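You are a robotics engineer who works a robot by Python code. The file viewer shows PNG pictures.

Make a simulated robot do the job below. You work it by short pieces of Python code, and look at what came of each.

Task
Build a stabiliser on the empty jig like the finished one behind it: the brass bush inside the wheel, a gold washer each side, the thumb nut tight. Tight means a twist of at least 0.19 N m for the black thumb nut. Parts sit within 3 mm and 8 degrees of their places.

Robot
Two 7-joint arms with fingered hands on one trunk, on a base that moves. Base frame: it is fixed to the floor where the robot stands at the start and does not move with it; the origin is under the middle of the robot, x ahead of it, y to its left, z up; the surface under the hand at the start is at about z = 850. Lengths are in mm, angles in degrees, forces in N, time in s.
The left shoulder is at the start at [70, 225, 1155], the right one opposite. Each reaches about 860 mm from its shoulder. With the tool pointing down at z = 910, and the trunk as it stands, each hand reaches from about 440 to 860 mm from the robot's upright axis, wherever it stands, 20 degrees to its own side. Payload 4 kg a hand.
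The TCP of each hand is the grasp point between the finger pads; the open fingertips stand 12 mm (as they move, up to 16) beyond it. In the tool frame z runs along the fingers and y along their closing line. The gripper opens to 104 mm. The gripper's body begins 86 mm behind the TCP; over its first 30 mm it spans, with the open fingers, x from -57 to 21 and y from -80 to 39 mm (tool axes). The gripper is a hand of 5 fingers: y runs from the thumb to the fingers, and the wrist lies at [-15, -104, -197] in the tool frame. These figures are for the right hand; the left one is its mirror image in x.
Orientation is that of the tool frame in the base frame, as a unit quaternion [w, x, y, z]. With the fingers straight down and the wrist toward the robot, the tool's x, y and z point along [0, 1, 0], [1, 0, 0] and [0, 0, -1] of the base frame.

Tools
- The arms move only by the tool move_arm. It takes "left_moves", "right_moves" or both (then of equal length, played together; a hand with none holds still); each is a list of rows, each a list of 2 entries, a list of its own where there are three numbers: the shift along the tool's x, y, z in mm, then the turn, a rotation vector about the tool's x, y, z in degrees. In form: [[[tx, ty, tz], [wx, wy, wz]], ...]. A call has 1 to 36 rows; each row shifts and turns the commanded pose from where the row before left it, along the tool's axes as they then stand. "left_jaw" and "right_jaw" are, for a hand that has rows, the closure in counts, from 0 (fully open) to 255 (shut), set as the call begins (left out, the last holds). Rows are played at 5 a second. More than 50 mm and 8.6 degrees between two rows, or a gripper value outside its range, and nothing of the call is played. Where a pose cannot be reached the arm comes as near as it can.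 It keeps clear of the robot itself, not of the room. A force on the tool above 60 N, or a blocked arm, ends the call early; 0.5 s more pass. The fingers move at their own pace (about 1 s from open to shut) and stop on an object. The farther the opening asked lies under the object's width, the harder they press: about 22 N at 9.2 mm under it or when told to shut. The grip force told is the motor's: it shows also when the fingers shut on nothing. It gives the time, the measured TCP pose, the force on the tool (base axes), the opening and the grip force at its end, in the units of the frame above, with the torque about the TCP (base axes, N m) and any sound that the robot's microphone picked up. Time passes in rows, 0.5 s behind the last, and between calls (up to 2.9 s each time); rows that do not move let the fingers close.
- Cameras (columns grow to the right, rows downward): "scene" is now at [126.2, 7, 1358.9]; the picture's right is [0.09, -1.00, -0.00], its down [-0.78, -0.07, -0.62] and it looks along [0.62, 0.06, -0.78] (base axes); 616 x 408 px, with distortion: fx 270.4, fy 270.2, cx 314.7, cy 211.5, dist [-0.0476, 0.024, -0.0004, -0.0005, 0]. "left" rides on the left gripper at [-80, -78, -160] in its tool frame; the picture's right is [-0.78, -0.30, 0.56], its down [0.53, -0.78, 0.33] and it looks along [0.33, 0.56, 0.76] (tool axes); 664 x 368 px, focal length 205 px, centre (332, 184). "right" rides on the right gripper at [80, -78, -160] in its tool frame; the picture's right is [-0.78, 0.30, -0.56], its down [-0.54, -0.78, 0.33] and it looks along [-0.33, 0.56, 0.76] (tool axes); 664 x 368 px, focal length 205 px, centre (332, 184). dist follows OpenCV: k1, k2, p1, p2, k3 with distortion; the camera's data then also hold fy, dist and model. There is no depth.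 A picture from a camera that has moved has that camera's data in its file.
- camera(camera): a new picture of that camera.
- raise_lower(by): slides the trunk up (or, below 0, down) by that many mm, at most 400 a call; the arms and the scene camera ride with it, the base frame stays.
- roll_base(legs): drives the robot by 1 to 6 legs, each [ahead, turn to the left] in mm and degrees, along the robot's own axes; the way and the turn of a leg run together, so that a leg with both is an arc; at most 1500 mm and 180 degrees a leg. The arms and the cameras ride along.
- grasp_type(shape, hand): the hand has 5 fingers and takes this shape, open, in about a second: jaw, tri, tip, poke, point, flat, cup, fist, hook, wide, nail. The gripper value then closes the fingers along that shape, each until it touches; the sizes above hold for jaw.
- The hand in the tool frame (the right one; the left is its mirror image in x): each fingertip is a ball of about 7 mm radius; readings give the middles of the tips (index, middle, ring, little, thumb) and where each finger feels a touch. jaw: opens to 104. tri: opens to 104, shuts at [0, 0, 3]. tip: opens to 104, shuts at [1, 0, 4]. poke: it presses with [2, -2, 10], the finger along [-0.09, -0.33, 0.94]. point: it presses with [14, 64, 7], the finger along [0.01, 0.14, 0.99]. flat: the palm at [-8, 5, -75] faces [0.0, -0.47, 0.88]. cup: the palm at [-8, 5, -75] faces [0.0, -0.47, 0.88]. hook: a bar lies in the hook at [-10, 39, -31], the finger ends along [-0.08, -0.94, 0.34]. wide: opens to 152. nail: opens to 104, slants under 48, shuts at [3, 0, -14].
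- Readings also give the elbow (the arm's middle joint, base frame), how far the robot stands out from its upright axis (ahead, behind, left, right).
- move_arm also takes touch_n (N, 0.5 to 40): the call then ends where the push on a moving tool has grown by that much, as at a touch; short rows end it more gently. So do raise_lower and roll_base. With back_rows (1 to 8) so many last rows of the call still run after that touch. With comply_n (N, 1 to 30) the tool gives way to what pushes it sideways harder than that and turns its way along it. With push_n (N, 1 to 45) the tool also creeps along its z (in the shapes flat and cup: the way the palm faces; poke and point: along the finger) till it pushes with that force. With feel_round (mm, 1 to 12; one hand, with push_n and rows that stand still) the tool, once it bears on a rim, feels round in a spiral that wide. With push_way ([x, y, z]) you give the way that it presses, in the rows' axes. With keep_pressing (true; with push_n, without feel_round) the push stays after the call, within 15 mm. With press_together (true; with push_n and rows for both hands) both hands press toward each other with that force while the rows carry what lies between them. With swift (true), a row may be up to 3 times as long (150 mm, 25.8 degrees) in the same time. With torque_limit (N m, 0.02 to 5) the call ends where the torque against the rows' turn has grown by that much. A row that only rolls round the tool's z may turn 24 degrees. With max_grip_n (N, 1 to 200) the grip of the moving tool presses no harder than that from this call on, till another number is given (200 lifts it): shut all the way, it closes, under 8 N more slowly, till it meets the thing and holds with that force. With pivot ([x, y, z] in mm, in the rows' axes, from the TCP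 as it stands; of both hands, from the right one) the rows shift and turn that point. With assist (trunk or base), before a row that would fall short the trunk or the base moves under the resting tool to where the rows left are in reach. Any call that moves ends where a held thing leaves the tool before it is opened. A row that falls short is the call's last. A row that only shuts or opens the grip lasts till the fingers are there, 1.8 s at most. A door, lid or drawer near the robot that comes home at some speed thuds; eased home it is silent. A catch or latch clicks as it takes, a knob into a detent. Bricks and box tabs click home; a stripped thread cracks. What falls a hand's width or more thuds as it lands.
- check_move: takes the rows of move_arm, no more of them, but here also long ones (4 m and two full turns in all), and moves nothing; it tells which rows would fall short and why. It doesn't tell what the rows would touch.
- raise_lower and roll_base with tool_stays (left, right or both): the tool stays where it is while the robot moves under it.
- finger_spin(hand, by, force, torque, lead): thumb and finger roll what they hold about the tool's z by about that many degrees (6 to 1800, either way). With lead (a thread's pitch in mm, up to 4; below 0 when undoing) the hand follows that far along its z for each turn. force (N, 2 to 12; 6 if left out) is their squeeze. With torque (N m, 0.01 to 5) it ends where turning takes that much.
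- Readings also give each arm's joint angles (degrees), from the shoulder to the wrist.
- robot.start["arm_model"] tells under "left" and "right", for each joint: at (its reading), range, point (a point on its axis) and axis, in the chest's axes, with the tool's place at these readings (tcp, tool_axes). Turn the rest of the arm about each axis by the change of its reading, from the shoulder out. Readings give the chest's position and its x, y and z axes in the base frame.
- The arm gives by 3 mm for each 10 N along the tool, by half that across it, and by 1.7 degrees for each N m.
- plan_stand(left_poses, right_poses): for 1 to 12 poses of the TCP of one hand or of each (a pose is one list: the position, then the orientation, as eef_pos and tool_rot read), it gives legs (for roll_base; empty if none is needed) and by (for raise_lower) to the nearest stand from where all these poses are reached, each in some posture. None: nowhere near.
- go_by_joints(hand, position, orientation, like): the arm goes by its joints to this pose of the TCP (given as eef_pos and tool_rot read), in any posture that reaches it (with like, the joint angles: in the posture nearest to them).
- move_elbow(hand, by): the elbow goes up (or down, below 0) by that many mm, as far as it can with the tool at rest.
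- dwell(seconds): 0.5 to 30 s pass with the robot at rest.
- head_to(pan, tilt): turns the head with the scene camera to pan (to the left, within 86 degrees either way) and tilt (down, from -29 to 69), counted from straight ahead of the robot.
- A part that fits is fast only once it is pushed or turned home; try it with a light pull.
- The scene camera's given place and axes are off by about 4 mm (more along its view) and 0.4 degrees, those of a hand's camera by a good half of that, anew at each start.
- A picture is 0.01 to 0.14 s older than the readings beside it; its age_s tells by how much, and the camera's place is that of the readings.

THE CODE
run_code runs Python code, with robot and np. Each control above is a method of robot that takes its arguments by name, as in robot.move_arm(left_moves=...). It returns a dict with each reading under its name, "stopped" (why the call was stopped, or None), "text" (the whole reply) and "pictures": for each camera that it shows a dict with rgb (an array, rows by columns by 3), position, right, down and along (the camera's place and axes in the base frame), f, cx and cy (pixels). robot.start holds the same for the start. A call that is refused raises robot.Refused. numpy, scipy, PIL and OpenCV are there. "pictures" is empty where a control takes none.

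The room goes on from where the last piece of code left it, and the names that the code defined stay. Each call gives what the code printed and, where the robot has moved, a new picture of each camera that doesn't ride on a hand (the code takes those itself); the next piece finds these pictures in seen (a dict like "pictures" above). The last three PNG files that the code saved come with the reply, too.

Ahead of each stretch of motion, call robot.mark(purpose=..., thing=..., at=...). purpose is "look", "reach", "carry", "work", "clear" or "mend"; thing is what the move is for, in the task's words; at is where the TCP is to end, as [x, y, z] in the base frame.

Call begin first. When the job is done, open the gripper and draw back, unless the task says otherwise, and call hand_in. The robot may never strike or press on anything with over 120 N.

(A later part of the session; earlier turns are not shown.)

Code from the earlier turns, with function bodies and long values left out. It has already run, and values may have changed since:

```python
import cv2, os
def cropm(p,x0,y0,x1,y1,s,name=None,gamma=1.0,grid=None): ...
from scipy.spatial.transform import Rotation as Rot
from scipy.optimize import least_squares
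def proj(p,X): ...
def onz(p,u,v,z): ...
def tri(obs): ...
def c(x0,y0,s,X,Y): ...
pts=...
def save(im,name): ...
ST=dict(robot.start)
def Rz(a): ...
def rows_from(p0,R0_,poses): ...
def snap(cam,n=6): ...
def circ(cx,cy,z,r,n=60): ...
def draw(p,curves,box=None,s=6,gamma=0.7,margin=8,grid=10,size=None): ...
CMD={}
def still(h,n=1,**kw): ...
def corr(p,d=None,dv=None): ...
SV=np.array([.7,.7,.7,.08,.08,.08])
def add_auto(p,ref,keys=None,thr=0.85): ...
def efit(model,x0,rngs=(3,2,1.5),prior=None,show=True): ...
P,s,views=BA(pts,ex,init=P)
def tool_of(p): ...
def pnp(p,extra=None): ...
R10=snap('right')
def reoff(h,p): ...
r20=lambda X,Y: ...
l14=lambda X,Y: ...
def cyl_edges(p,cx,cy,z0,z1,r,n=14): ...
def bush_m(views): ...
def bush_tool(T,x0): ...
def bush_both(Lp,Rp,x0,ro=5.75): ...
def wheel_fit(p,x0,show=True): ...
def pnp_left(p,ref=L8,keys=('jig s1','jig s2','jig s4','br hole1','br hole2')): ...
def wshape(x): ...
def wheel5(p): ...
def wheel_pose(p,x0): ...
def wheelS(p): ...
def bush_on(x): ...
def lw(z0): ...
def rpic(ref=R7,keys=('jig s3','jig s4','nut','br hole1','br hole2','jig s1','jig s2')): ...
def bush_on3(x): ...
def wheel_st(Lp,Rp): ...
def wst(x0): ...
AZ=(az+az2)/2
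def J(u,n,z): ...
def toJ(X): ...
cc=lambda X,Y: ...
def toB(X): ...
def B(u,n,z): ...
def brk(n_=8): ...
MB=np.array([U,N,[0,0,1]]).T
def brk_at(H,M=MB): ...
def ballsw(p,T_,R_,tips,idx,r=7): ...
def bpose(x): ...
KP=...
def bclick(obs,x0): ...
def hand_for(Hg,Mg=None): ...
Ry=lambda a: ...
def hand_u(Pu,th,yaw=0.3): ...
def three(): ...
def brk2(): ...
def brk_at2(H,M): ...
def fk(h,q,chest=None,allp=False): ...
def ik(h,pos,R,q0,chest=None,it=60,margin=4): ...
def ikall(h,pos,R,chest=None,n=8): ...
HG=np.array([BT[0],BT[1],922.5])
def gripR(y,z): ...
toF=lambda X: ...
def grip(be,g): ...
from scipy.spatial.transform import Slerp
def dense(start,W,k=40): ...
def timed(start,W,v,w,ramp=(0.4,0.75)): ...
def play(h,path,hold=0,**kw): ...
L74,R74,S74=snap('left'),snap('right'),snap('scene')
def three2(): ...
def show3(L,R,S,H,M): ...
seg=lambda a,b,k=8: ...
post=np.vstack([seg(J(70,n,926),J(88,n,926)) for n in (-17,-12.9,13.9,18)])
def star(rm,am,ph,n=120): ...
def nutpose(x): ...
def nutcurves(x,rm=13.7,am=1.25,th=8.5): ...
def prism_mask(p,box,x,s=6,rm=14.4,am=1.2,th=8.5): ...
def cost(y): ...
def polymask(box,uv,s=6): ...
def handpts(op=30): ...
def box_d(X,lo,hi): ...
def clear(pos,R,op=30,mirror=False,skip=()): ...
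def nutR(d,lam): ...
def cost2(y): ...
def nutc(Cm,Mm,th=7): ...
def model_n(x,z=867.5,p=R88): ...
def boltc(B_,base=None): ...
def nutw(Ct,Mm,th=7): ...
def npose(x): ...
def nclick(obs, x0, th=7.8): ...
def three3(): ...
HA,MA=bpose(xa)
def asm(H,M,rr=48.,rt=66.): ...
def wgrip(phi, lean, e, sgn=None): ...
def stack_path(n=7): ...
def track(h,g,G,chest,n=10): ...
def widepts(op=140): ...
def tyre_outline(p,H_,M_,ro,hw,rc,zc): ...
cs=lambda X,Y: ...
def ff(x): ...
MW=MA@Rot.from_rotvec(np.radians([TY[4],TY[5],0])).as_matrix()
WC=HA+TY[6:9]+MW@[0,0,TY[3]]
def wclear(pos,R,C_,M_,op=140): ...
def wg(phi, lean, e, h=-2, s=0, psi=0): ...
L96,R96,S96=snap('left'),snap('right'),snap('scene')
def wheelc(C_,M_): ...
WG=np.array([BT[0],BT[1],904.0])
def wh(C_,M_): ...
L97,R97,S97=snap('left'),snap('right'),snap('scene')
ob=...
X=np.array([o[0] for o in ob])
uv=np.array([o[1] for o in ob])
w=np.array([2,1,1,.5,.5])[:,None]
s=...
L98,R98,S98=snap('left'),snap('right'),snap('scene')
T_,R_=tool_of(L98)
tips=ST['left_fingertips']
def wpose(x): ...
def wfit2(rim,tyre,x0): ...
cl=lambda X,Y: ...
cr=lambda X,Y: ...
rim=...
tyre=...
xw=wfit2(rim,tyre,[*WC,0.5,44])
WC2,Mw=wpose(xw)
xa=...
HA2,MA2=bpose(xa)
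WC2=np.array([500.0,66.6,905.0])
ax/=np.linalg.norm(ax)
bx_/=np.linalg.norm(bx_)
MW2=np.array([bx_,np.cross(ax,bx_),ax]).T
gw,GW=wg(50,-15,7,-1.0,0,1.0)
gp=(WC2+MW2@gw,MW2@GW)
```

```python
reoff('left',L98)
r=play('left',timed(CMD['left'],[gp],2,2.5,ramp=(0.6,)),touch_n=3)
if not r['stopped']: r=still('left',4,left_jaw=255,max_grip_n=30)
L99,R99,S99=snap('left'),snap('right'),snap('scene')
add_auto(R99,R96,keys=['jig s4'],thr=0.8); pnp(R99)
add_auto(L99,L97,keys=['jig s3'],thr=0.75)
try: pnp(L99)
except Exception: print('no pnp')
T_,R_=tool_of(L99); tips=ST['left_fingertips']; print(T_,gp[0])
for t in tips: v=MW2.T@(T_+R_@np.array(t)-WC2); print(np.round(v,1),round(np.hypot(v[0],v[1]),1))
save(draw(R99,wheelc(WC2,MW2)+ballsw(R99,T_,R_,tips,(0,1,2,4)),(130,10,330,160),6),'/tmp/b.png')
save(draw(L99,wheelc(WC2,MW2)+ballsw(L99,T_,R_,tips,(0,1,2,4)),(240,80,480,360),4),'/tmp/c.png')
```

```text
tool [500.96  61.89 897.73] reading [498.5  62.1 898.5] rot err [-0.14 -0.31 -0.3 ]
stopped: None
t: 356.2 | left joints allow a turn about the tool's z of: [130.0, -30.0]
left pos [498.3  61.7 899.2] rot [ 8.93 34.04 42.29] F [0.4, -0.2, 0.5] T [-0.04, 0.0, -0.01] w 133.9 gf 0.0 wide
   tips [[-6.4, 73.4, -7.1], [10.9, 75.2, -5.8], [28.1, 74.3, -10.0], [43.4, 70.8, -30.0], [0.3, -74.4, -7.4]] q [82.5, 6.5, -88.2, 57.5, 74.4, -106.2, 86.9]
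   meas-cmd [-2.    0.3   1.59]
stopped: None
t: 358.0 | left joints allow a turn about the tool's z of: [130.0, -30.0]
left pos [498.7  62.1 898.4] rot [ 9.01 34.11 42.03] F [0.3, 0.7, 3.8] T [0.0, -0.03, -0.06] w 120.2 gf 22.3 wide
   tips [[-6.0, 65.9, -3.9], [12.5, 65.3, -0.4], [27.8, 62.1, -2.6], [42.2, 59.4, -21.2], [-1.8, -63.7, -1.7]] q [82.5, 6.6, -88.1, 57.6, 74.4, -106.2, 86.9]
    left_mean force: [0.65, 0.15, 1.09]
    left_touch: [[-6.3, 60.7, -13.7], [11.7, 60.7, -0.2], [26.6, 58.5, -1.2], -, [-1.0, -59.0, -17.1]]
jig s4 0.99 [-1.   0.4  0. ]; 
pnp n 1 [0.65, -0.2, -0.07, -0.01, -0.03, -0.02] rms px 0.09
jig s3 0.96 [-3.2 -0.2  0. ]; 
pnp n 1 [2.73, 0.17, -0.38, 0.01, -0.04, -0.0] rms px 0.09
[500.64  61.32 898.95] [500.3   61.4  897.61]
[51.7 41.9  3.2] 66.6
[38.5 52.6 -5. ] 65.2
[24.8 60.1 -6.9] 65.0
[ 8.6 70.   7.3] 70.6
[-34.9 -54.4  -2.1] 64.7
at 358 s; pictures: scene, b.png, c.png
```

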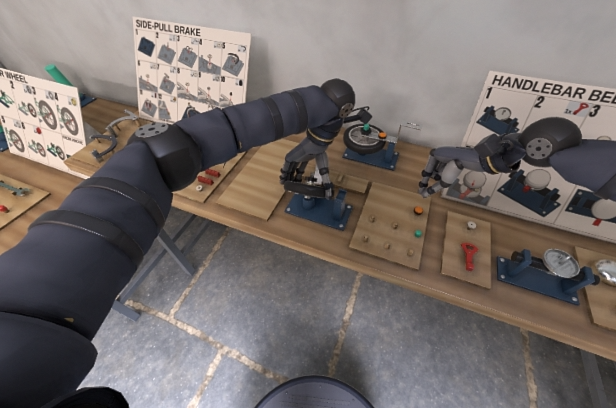

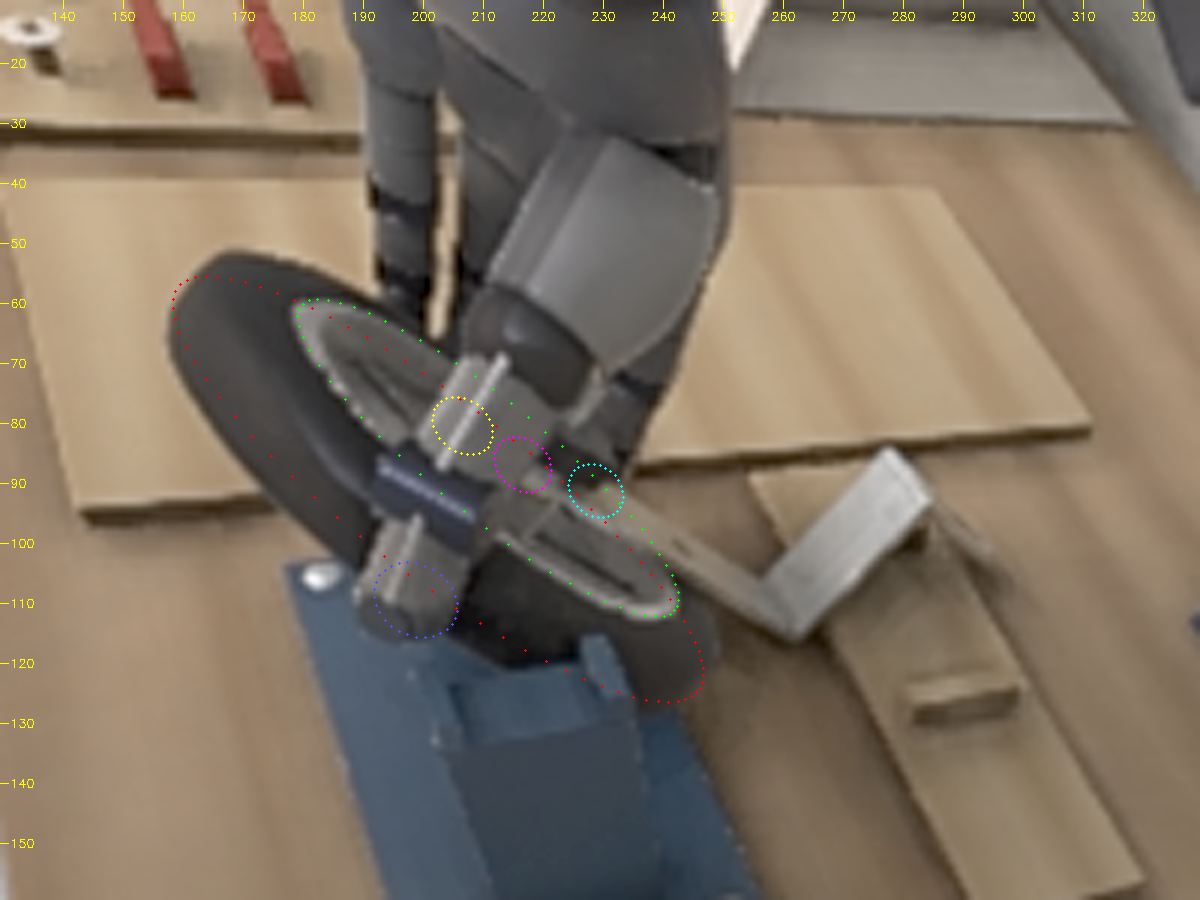

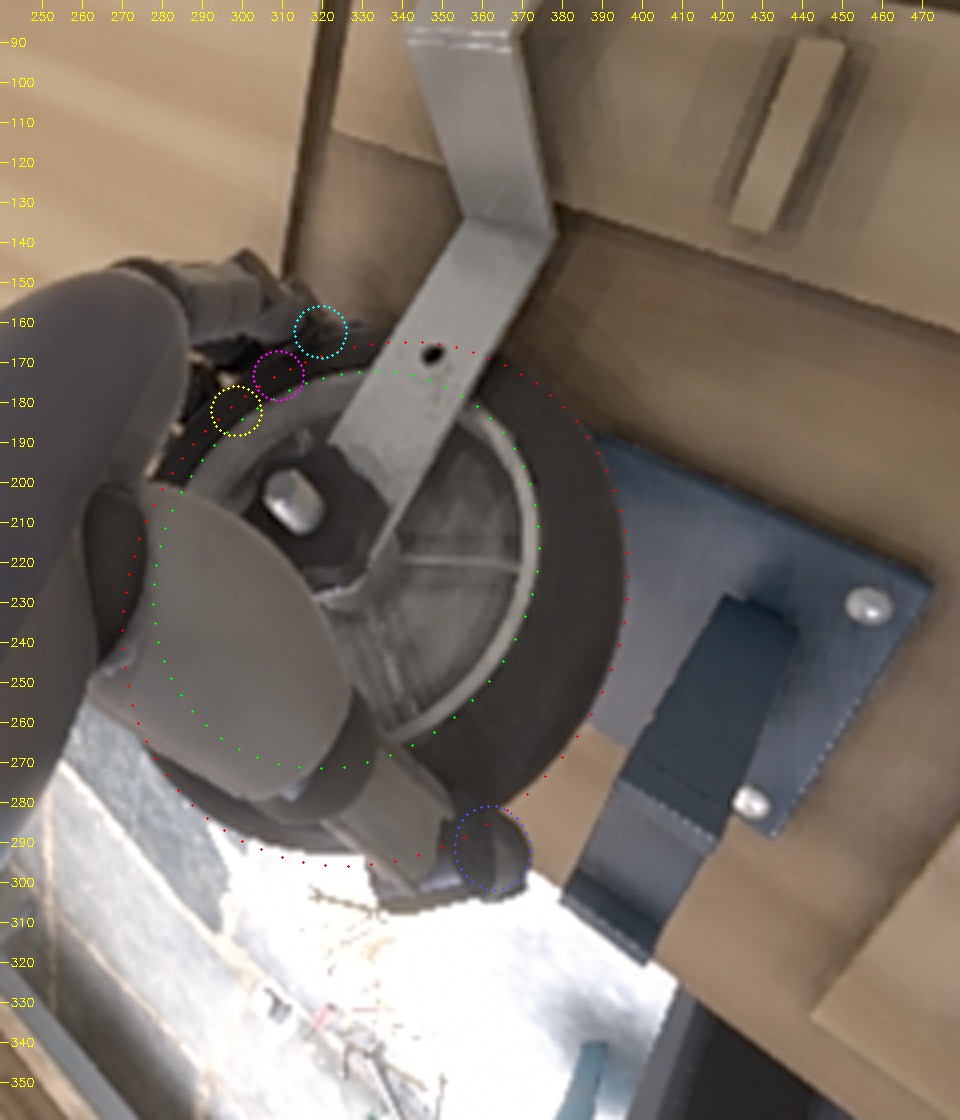

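```python
reoff('left',L99)
Ct=R_.T@(WC2-T_); Mwt=R_.T@MW2
p0,Rr=CMD['left']
r=play('left',timed(CMD['left'],[(p0+[0,4,14],Rr)],3,2,ramp=(0.4,0.75)),hold=3)
def threeL(ref=L97):
    L,R,S=snap('left'),snap('right'),snap('scene')
    add_auto(R,R96,keys=['jig s4','jig s3'],thr=0.8)
    try: pnp(R)
    except Exception: print('no pnp R')
    add_auto(L,ref,keys=['jig s3'],thr=0.75); add_auto(L,R10,keys=['jig s4'],thr=0.85)
    try: pnp(L)
    except Exception: print('no pnp L')
    add_auto(S,S74,keys=['jig s2','jig s4','jig s3'],thr=0.85)
    try: pnp(S)
    except Exception: print('no pnp S')
    return L,R,S
L100,R100,S100=threeL()
T_,R_=tool_of(L100); C_,M_=T_+R_@Ct,R_@Mwt
def stackc(C_,M_,a=0): return wheelc(C_,M_)+brk_at2(C_+M_@[0,0,18.5],M_@Rz(a))[:2]
save(draw(R100,stackc(C_,M_),(130,10,330,160),6),'/tmp/b.png')
save(draw(L100,stackc(C_,M_),(240,40,480,360),3),'/tmp/c.png')
```

```text
tool [500.64  61.32 898.95] reading [498.7  62.1 898.4] rot err [-0.39  0.01 -0.22]
stopped: None
t: 360.2 | left joints allow a turn about the tool's z of: [140.0, -30.0]
left pos [499.5  66.7 911.5] rot [ 9.01 33.94 42.19] F [0.9, -0.3, -2.6] T [0.01, 0.1, -0.02] w 118.1 gf 22.4 wide
   tips [[-6.7, 67.1, -1.4], [11.0, 64.6, 1.4], [26.5, 62.8, -0.7], [42.2, 59.4, -21.2], [0.3, -63.9, -2.2]] q [84.6, 7.5, -89.4, 59.0, 76.7, -106.6, 87.4]
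    left_mean force: [-0.43, -0.17, -3.23]
    left_touch: [[-5.1, 61.3, -11.9], [9.4, 61.3, 1.1], [25.2, 58.8, -2.2], -, [0.0, -59.2, -16.7]]
   meas-cmd [-1.14  1.38 -1.45]
jig s4 0.99 [-0.8  0.4  0. ]; 
pnp n 1 [0.51, -0.19, -0.07, -0.01, -0.03, -0.02] rms px 0.07
jig s3 0.98 [-2.8 -0.6  0. ]; 

pnp n 1 [2.34, 0.49, -0.34, 0.02, -0.04, -0.01] rms px 0.1
jig s2 0.94 [-0.2  0.2  0. ]; jig s4 0.99 [-0.4  0.   0. ]; jig s3 0.99 [ 0.  -0.2  0. ]; 
pnp n 3 [0.08, -0.0, -0.0, -0.0, -0.01, 0.0] rms px 0.06
at 360 s; pictures: scene, b.png, c.png
```

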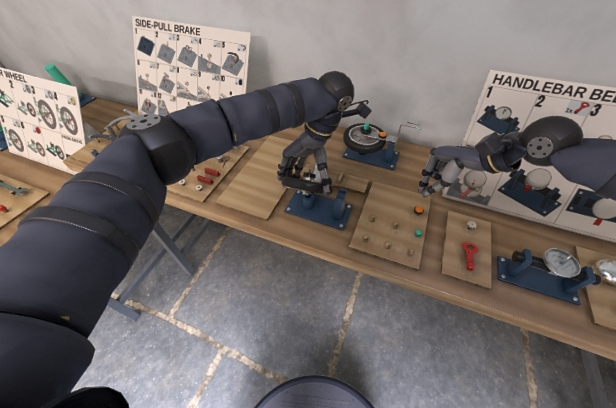

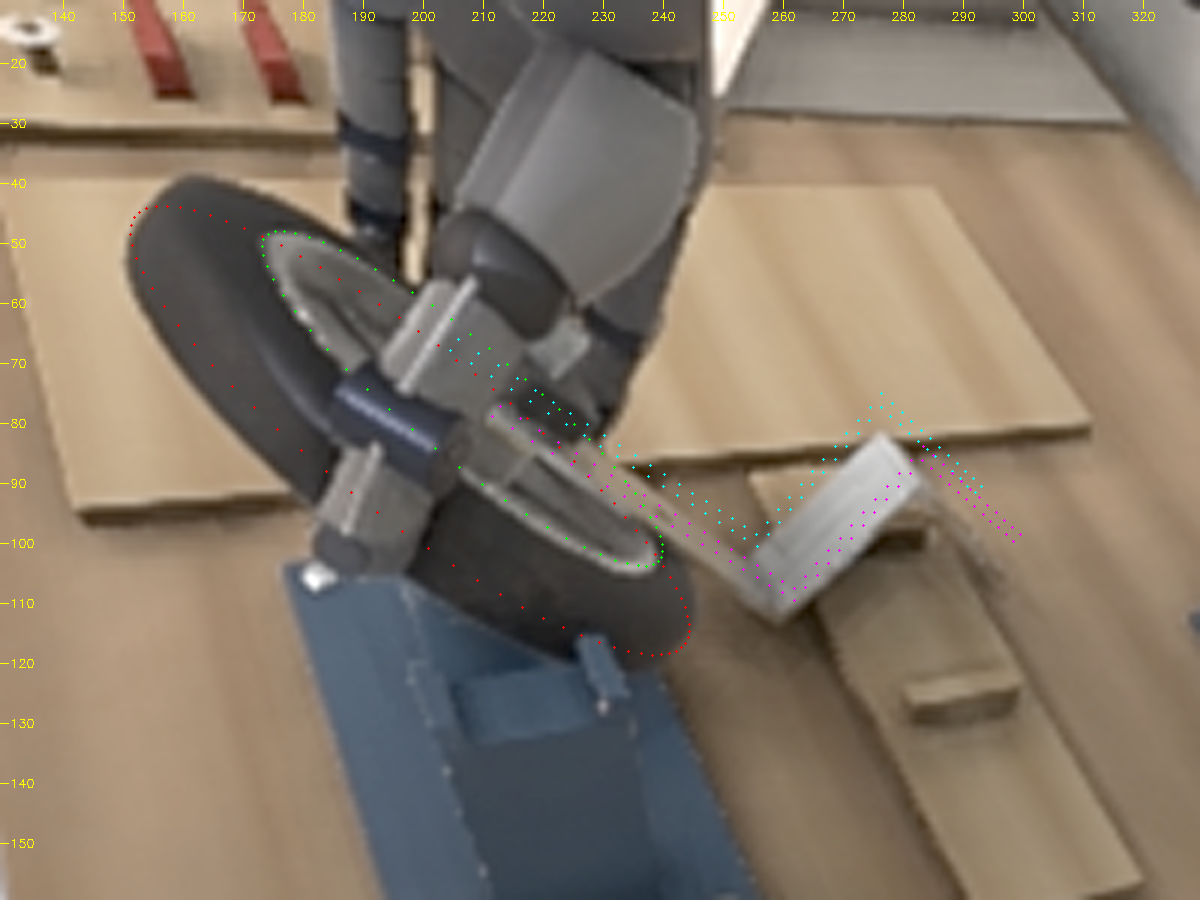

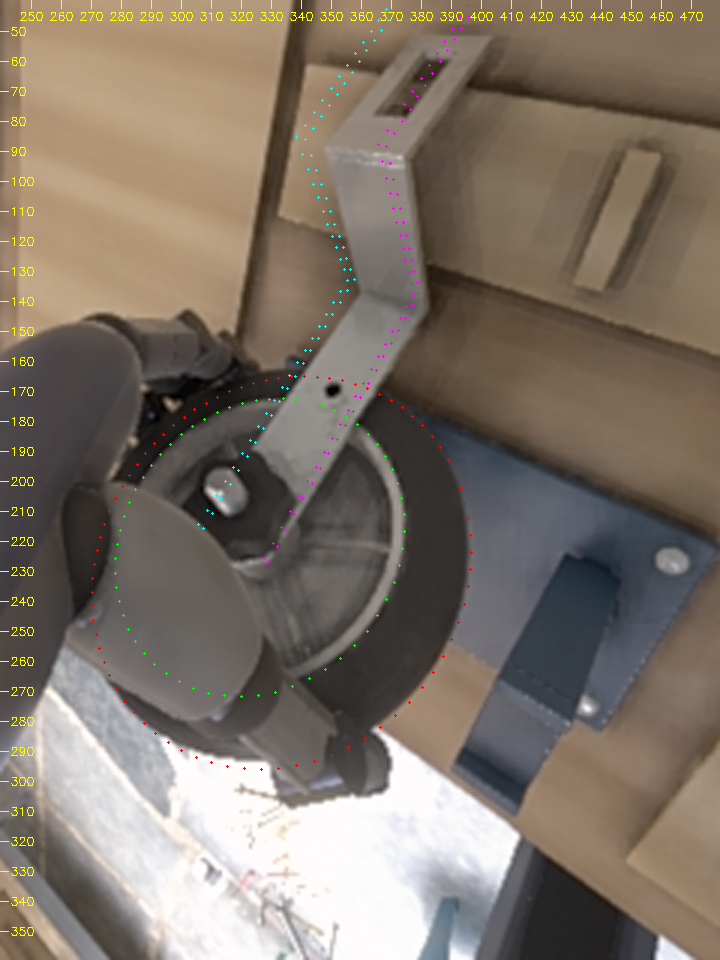

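```python
reoff('left',L100)
def wh(C_,M_): R=M_@Mwt.T; return np.array(C_)-R@Ct,R
azb=np.degrees(np.arctan2(M_[1,0],M_[0,0])); print(azb,C_)
M1=Rz(azb)@Ry(1); slw=Slerp([0,1],Rot.from_matrix([M_,M1])); C1=WG+[2,14,24]
W=[wh(C_+(C1-C_)*min(1,1.5*s),slw(s).as_matrix()) for s in (0.25,0.5,0.75,1)]
for (p_,R_f),s in zip(W,(0.25,0.5,0.75,1)): print(wclear(p_,R_f,p_+R_f@Ct,R_f@Mwt,120)['post'])
r=play('left',timed(CMD['left'],W,5,4,ramp=(0.25,0.5,0.75)),hold=3)
L101,R101,S101=threeL()
T_,R_=tool_of(L101); C_,M_=T_+R_@Ct,R_@Mwt
save(draw(R101,stackc(C_,M_),(130,0,330,160),6),'/tmp/b.png')
save(draw(L101,stackc(C_,M_),(240,20,520,360),3),'/tmp/c.png')
```

```text
tool [500.41  65.21 911.04] reading [499.5  66.7 911.5] rot err [-0.25 -0.18 -0.11]
-9.791336416534111 [499.73  70.47 917.11]
(17.3, 11)
(20.7, 11)
(22.7, 11)
(21.8, 11)
stopped: None
t: 364.0 | left joints allow a turn about the tool's z of: [100.0, -70.0]
left pos [497.   76.1 925. ] rot [-13.6   -5.31  39.55] F [-0.3, -0.8, -3.1] T [0.01, 0.06, -0.01] w 117.4 gf 21.9 wide
   tips [[-6.6, 65.9, -2.3], [11.4, 64.9, 1.9], [26.4, 62.0, -1.0], [42.2, 59.4, -21.2], [-0.9, -65.1, -1.9]] q [84.3, 26.9, -95.0, 106.5, 44.3, -93.0, 125.7]
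    left_mean force: [0.15, -0.15, -2.68]
    left_touch: [[-5.4, 60.9, -12.4], [10.1, 60.9, 3.1], [26.6, 58.5, -1.9], -, [-1.0, -58.3, -16.8]]
   meas-cmd [-2.16 -0.11  0.28]
jig s4 0.99 [-1.   0.2  0. ]; 
pnp n 1 [0.64, -0.12, -0.02, -0.01, -0.03, -0.02] rms px 0.08
jig s3 0.96 [-1.  -0.6  0. ]; 
jig s4 0.94 [-0.8 -0.4  0. ]; 
pnp n 2 [0.71, 0.4, 0.08, 0.02, -0.03, 0.02] rms px 0.13
jig s2 0.97 [-0.2  0.   0. ]; jig s4 0.99 [-0.4 -0.2  0. ]; jig s3 0.98 [ 0.2 -0.2  0. ]; 
pnp n 3 [0.06, 0.04, -0.0, 0.01, -0.0, 0.0] rms px 0.06
at 364 s; pictures: scene, b.png, c.png
```

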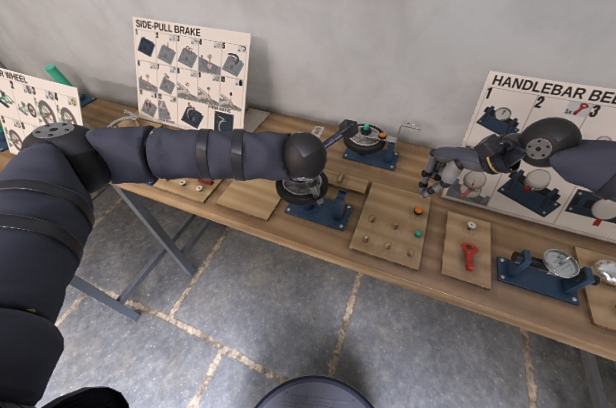

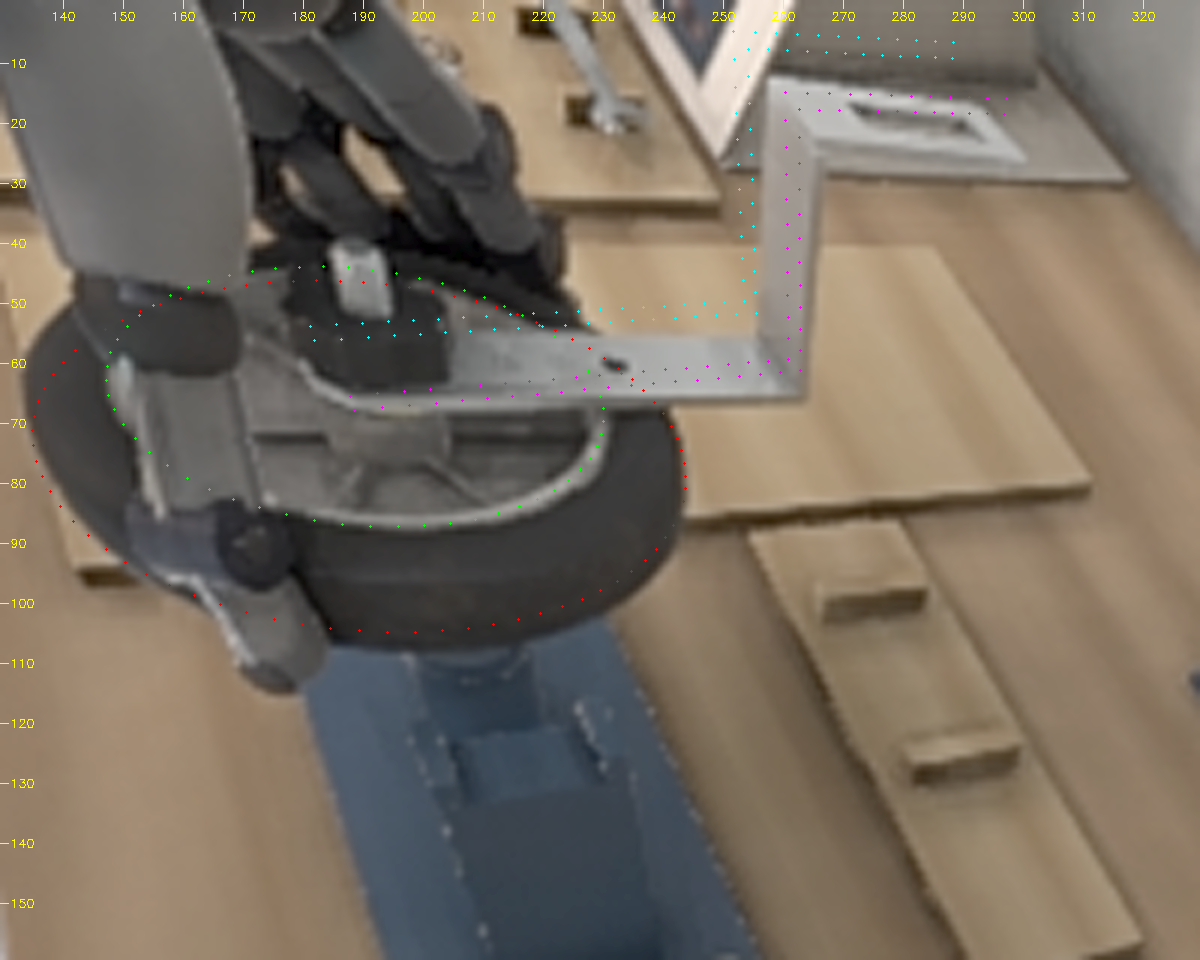

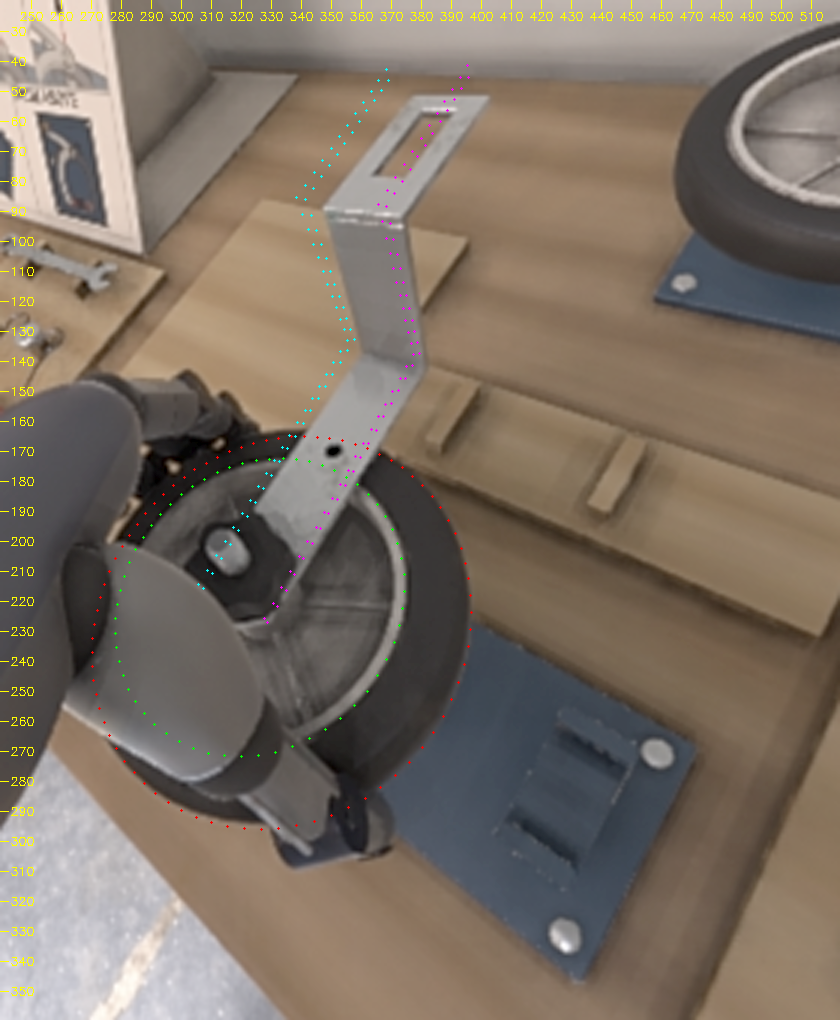

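```python
cl=lambda X,Y:c(240,20,3,X,Y); cr=lambda X,Y:c(130,0,6,X,Y)
obs=[(L101,'h2b',cl(333,451)),(L101,'tip',cl(220,543)),(L101,'lin_p',cl(361,353)),(L101,'lin_m',cl(425,364)),(L101,'tp',cl(323,208)),(L101,'tm',cl(404,216)),(L101,'ep',cl(414,96)),(L101,'em',cl(491,97)),(R101,'tip',cr(356,247)),(R101,'h2b',cr(614,364)),(R101,'tp',cr(768,76)),(R101,'ep',cr(975,97)),(R101,'em',cr(1026,158)),(R101,'lin_p',cr(756,340))]
xs=bclick(obs,[*(C_+[0,0,18.5]),*np.degrees(Rot.from_matrix(MB.T@M_).as_rotvec())]); Hs,Ms=bpose(xs); print(Hs,Ms[:,0],Ms[:,2])
Ht=R_.T@(Hs-T_); Mt=R_.T@Ms
reoff('left',L101)
az0=np.degrees(np.arctan2(Ms[1,0],Ms[0,0]))
W=[hand_for(Hs+(HG+[0,0,21]-Hs)*s,Rz(az0+(AZ+0.3-az0)*s)@Ry(1.0+3*max(0,1-4*s))) for s in np.linspace(0,1,9)[1:]]
print([wclear(p_,R_f,p_+R_f@Ct,R_f@Mwt,120)['post'][0] for p_,R_f in W])
r=play('left',timed(CMD['left'],W,5,5,ramp=(0.2,0.4,0.6,0.8)))
L102,R102,S102=threeL(L101)
T_,R_=tool_of(L102); Hs,Ms=T_+R_@Ht,R_@Mt; print(toJ(Hs),np.degrees(Rot.from_matrix(MB.T@Ms).as_rotvec()))
def stk(H_,M_): return brk_at2(H_,M_)+[H_+circ(0,0,22.15,3.2,16)@M_.T,post]
save(draw(R102,stk(Hs,Ms),(130,0,330,190),5),'/tmp/b.png')
save(draw(L102,stk(Hs,Ms),(270,30,450,280),4),'/tmp/c.png')
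save(draw(S102,stk(Hs,Ms),(270,120,390,230),9),'/tmp/a.png')
```

```text
click fit [495.7, 80.43, 945.8, -3.93, 4.4, 95.35] [-0.   0.4 -0.2 -0.  -0.1 -0.6  0.2  1.   0.2 -0.5 -0.1 -0.3 -0.7 -0.2 -0.2 -0.6 -0.5  0.7 -0.4  0.7 -0.1  0.6  0.3  1.8  0.1  0.9  0.  -0.8]
[495.7   80.43 945.8 ] [ 0.98 -0.18 -0.09] [ 0.09 -0.03  1.  ]
tool [498.1   75.89 924.64] reading [497.   76.1 925. ] rot err [ 0.15 -0.13 -0.03]
[33.8, 46.3, 58.9, 70.8, 68.7, 54.7, 40.3, 25.8]
stopped: None
t: 369.4 | left joints allow a turn about the tool's z of: [90.0, -190.0]
left pos [487.3  65.2 923.2] rot [-17.85   6.18 -55.25] F [-0.6, -0.2, -4.1] T [0.09, -0.02, -0.01] w 116.2 gf 22.5 wide
   tips [[-5.5, 66.3, -2.6], [10.8, 63.6, 2.2], [26.4, 62.0, -1.0], [42.2, 59.4, -21.2], [-1.7, -65.4, -2.0]] q [82.2, 39.2, -92.7, 87.5, 110.6, -45.6, -13.3]
    left_touch: [[-6.5, 60.2, -11.5], [10.9, 60.1, 1.6], [27.0, 58.8, -0.3], -, [-1.8, -58.0, -16.8]]
   meas-cmd [-0.1   0.52  0.53]
jig s4 1.0 [-1.   0.4  0. ]; 
pnp n 1 [0.65, -0.2, -0.07, -0.01, -0.03, -0.02] rms px 0.09

jig s4 0.99 [ 1.  -1.2  0. ]; 
pnp n 1 [-0.66, 0.58, -0.34, 0.04, 0.03, -0.01] rms px 0.13
jig s2 0.96 [-0.8  0.2  0. ]; jig s4 0.97 [0. 0. 0.]; jig s3 0.99 [-0.2 -0.2  0. ]; 
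pnp n 3 [0.08, -0.01, 0.02, 0.0, -0.01, -0.01] rms px 0.09
[ -0.54  -1.97 944.17] [-0.02  1.02  0.09]
at 369 s; pictures: scene, b.png, c.png, a.png
```

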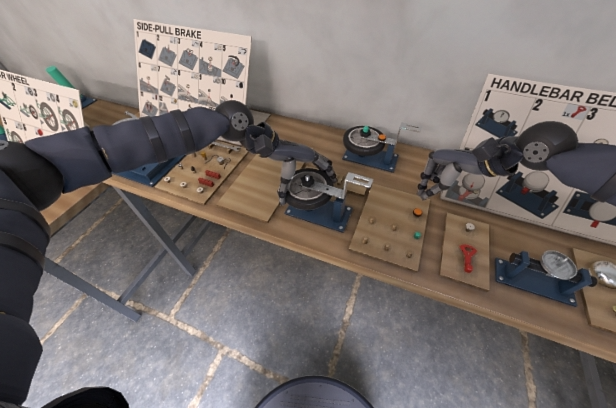

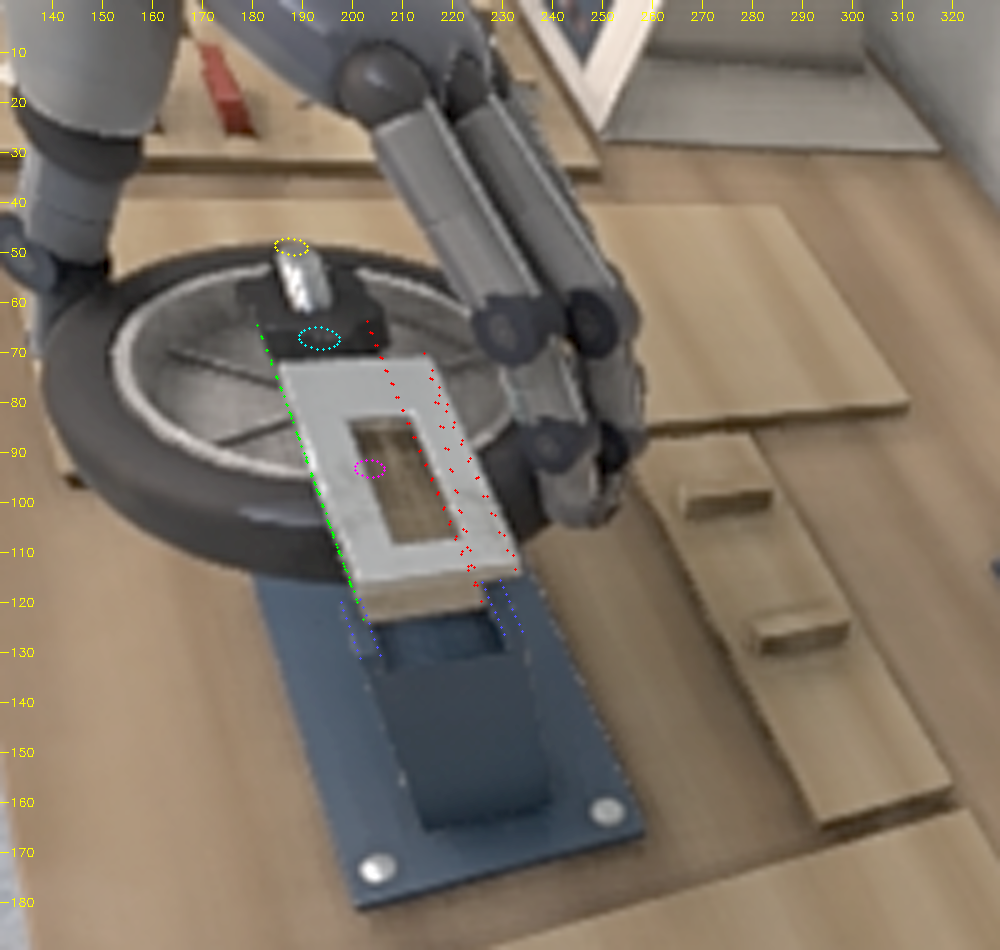

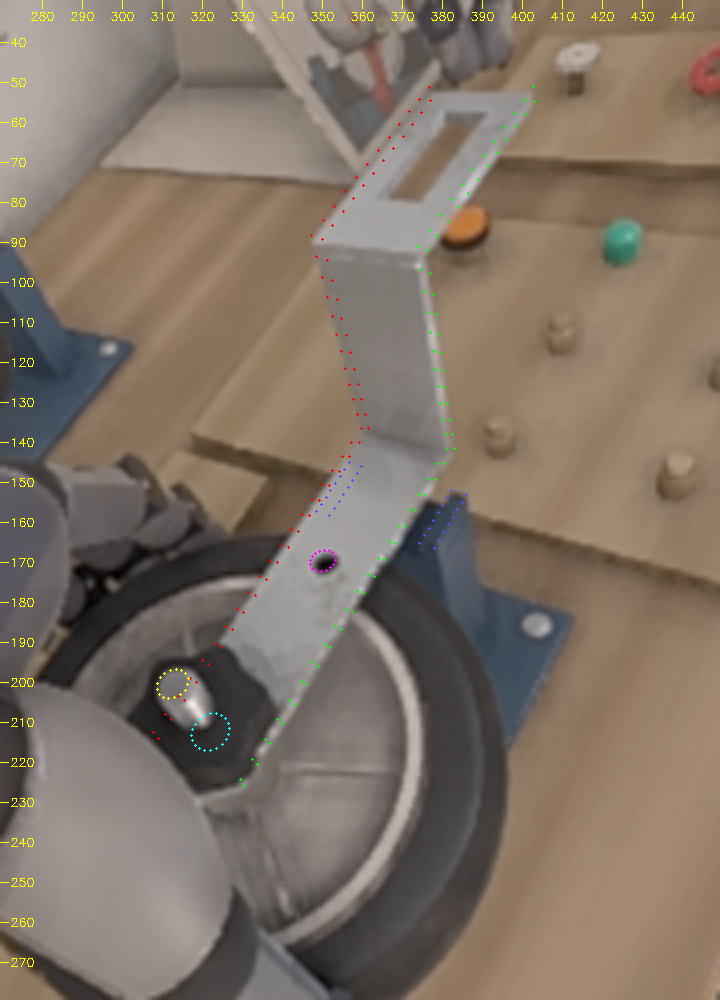

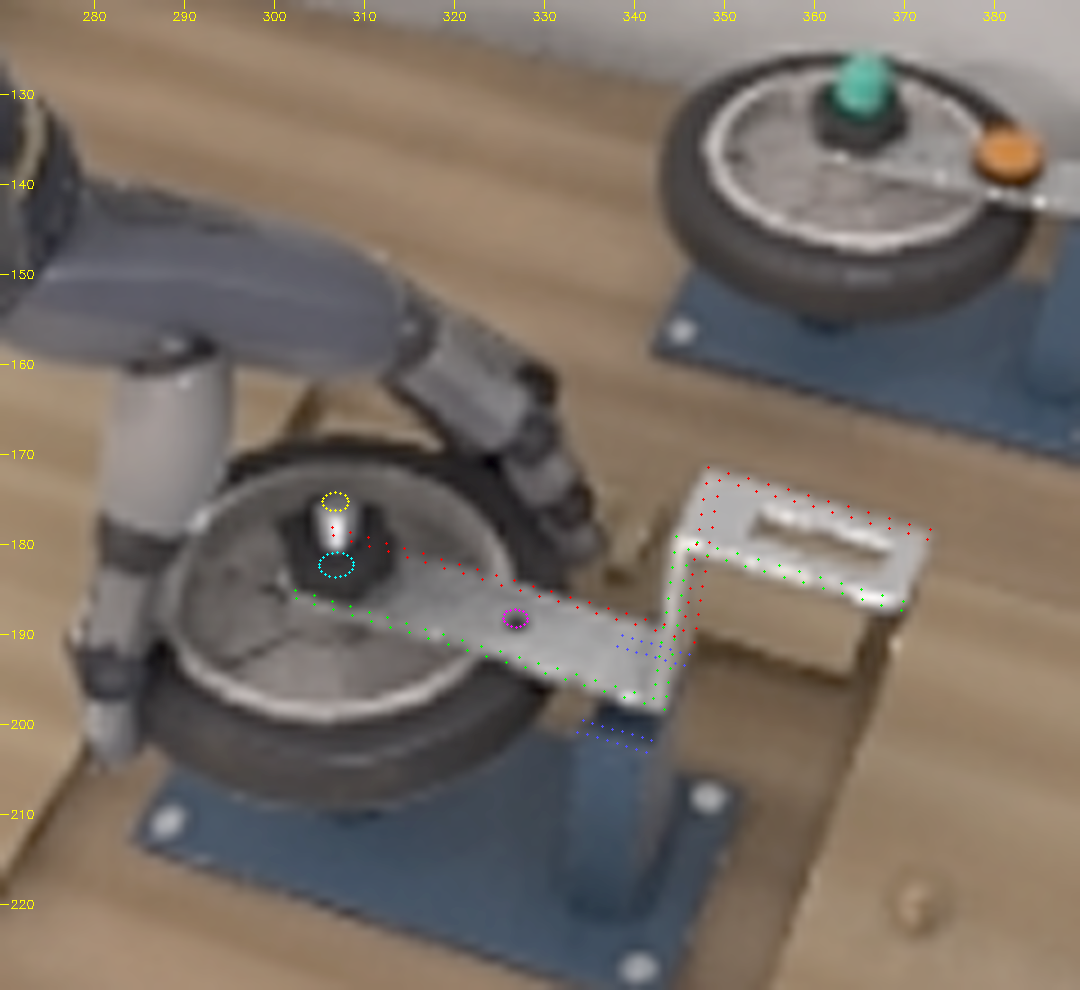

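```python
import inspect
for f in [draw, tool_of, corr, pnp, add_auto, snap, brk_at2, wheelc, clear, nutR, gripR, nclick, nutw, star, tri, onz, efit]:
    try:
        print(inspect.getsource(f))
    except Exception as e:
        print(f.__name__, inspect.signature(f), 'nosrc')
print(KP)
L103,R103,S103=threeL(L102)
save(cropm(L103,0,0,664,368,2,None,0.8,50),'a.png')
save(cropm(R103,0,0,664,368,2,None,0.8,50),'b.png')
save(cropm(S103,200,100,480,320,4,None,0.8,20),'c.png')
```

```text
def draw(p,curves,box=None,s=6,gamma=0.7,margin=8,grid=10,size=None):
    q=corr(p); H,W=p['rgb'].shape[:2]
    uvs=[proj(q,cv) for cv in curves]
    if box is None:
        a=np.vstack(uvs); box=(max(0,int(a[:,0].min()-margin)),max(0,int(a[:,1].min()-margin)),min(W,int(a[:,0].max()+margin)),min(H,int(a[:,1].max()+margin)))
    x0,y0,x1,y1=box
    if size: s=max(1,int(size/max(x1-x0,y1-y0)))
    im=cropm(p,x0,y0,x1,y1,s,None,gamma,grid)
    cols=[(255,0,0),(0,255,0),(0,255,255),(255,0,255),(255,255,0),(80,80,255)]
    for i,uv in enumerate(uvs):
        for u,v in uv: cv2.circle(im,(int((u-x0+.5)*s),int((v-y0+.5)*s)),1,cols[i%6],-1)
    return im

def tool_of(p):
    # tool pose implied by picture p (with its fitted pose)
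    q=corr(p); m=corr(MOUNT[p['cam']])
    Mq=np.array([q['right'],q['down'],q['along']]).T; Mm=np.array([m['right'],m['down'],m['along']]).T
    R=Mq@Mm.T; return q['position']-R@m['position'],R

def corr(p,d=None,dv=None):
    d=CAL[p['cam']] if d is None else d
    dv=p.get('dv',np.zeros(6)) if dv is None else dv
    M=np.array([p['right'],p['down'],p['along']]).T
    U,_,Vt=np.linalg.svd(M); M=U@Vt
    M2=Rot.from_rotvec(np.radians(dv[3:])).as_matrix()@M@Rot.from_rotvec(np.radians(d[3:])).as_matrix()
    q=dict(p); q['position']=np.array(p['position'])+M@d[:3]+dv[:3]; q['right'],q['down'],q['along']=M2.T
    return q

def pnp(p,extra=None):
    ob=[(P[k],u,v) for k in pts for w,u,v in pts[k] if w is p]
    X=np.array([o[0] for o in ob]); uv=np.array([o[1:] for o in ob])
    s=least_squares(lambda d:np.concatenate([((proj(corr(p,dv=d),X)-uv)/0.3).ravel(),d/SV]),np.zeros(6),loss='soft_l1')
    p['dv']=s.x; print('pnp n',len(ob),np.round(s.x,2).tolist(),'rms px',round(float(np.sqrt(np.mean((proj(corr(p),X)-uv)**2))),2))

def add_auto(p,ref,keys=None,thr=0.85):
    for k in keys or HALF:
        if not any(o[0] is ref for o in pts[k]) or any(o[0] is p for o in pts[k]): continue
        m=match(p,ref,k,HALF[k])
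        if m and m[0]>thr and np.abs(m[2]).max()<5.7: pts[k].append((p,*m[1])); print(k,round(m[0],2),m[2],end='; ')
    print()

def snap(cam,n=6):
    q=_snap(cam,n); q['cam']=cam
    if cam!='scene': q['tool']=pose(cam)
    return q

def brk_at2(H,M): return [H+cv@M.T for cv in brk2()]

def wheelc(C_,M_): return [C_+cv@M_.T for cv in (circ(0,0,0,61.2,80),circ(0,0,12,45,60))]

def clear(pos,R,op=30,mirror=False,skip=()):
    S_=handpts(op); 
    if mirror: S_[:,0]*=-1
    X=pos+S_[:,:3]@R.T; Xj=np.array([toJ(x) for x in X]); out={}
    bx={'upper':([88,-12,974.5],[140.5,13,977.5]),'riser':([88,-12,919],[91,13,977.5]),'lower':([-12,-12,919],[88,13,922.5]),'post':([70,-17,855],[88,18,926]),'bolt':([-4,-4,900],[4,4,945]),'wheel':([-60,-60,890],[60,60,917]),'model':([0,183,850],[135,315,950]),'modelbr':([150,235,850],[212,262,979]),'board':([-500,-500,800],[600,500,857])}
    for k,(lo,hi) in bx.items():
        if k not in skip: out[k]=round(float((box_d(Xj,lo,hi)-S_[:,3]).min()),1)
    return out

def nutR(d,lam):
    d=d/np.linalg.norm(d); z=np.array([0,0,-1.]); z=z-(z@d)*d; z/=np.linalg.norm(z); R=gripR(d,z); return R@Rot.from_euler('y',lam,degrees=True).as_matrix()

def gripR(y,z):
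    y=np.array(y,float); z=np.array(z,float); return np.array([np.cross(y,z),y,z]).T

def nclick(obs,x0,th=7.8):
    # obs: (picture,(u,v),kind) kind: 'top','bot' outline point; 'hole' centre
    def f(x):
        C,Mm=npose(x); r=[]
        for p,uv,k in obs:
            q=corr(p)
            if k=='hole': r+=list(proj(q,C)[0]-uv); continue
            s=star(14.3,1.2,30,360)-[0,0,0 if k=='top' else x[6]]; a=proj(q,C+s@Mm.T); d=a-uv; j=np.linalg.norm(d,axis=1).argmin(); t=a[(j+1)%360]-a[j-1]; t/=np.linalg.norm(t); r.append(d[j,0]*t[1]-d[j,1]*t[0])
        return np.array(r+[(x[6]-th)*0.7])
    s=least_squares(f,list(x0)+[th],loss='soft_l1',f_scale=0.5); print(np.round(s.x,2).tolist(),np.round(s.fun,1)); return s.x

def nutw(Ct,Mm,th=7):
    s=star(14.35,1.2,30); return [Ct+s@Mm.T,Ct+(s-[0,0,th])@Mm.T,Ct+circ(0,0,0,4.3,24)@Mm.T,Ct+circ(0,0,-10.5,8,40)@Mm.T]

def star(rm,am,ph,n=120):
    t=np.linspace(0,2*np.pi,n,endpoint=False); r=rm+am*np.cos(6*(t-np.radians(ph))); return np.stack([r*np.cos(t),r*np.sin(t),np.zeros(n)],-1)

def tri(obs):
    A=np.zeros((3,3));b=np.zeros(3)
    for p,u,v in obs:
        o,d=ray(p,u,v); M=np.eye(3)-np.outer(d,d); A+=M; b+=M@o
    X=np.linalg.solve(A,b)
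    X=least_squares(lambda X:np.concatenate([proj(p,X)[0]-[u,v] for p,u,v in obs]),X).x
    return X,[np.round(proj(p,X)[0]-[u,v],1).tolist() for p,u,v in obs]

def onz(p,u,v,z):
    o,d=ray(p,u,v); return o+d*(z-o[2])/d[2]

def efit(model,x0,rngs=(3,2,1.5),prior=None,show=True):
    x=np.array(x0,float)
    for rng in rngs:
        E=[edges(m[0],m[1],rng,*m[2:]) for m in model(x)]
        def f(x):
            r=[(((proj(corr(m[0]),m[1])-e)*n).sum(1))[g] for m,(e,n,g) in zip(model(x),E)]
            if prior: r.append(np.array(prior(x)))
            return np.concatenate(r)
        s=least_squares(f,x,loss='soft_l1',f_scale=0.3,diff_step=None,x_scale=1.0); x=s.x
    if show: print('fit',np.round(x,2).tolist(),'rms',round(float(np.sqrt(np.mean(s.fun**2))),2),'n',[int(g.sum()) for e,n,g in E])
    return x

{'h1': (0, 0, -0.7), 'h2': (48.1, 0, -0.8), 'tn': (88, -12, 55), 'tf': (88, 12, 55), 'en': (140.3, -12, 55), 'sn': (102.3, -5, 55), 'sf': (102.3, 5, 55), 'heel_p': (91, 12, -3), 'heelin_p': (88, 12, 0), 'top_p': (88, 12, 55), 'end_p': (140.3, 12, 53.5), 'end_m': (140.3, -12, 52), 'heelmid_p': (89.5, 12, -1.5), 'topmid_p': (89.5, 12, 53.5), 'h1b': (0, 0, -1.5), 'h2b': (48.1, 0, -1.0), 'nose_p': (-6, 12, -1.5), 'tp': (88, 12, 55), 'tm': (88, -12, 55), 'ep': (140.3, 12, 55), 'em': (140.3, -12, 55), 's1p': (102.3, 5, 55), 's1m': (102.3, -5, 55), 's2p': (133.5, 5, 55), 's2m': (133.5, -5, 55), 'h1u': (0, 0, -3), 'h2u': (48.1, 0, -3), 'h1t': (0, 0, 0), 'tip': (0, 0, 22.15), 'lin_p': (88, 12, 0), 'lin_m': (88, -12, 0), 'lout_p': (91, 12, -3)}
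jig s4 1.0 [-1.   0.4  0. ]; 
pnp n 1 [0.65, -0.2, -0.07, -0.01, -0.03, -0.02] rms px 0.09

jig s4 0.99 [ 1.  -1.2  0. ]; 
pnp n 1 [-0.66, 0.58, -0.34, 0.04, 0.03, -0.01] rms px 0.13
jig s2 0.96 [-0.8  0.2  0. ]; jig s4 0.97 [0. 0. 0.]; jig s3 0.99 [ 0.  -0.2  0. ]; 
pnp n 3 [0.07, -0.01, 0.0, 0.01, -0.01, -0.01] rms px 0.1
at 369 s; pictures: a.png, b.png, c.png
```

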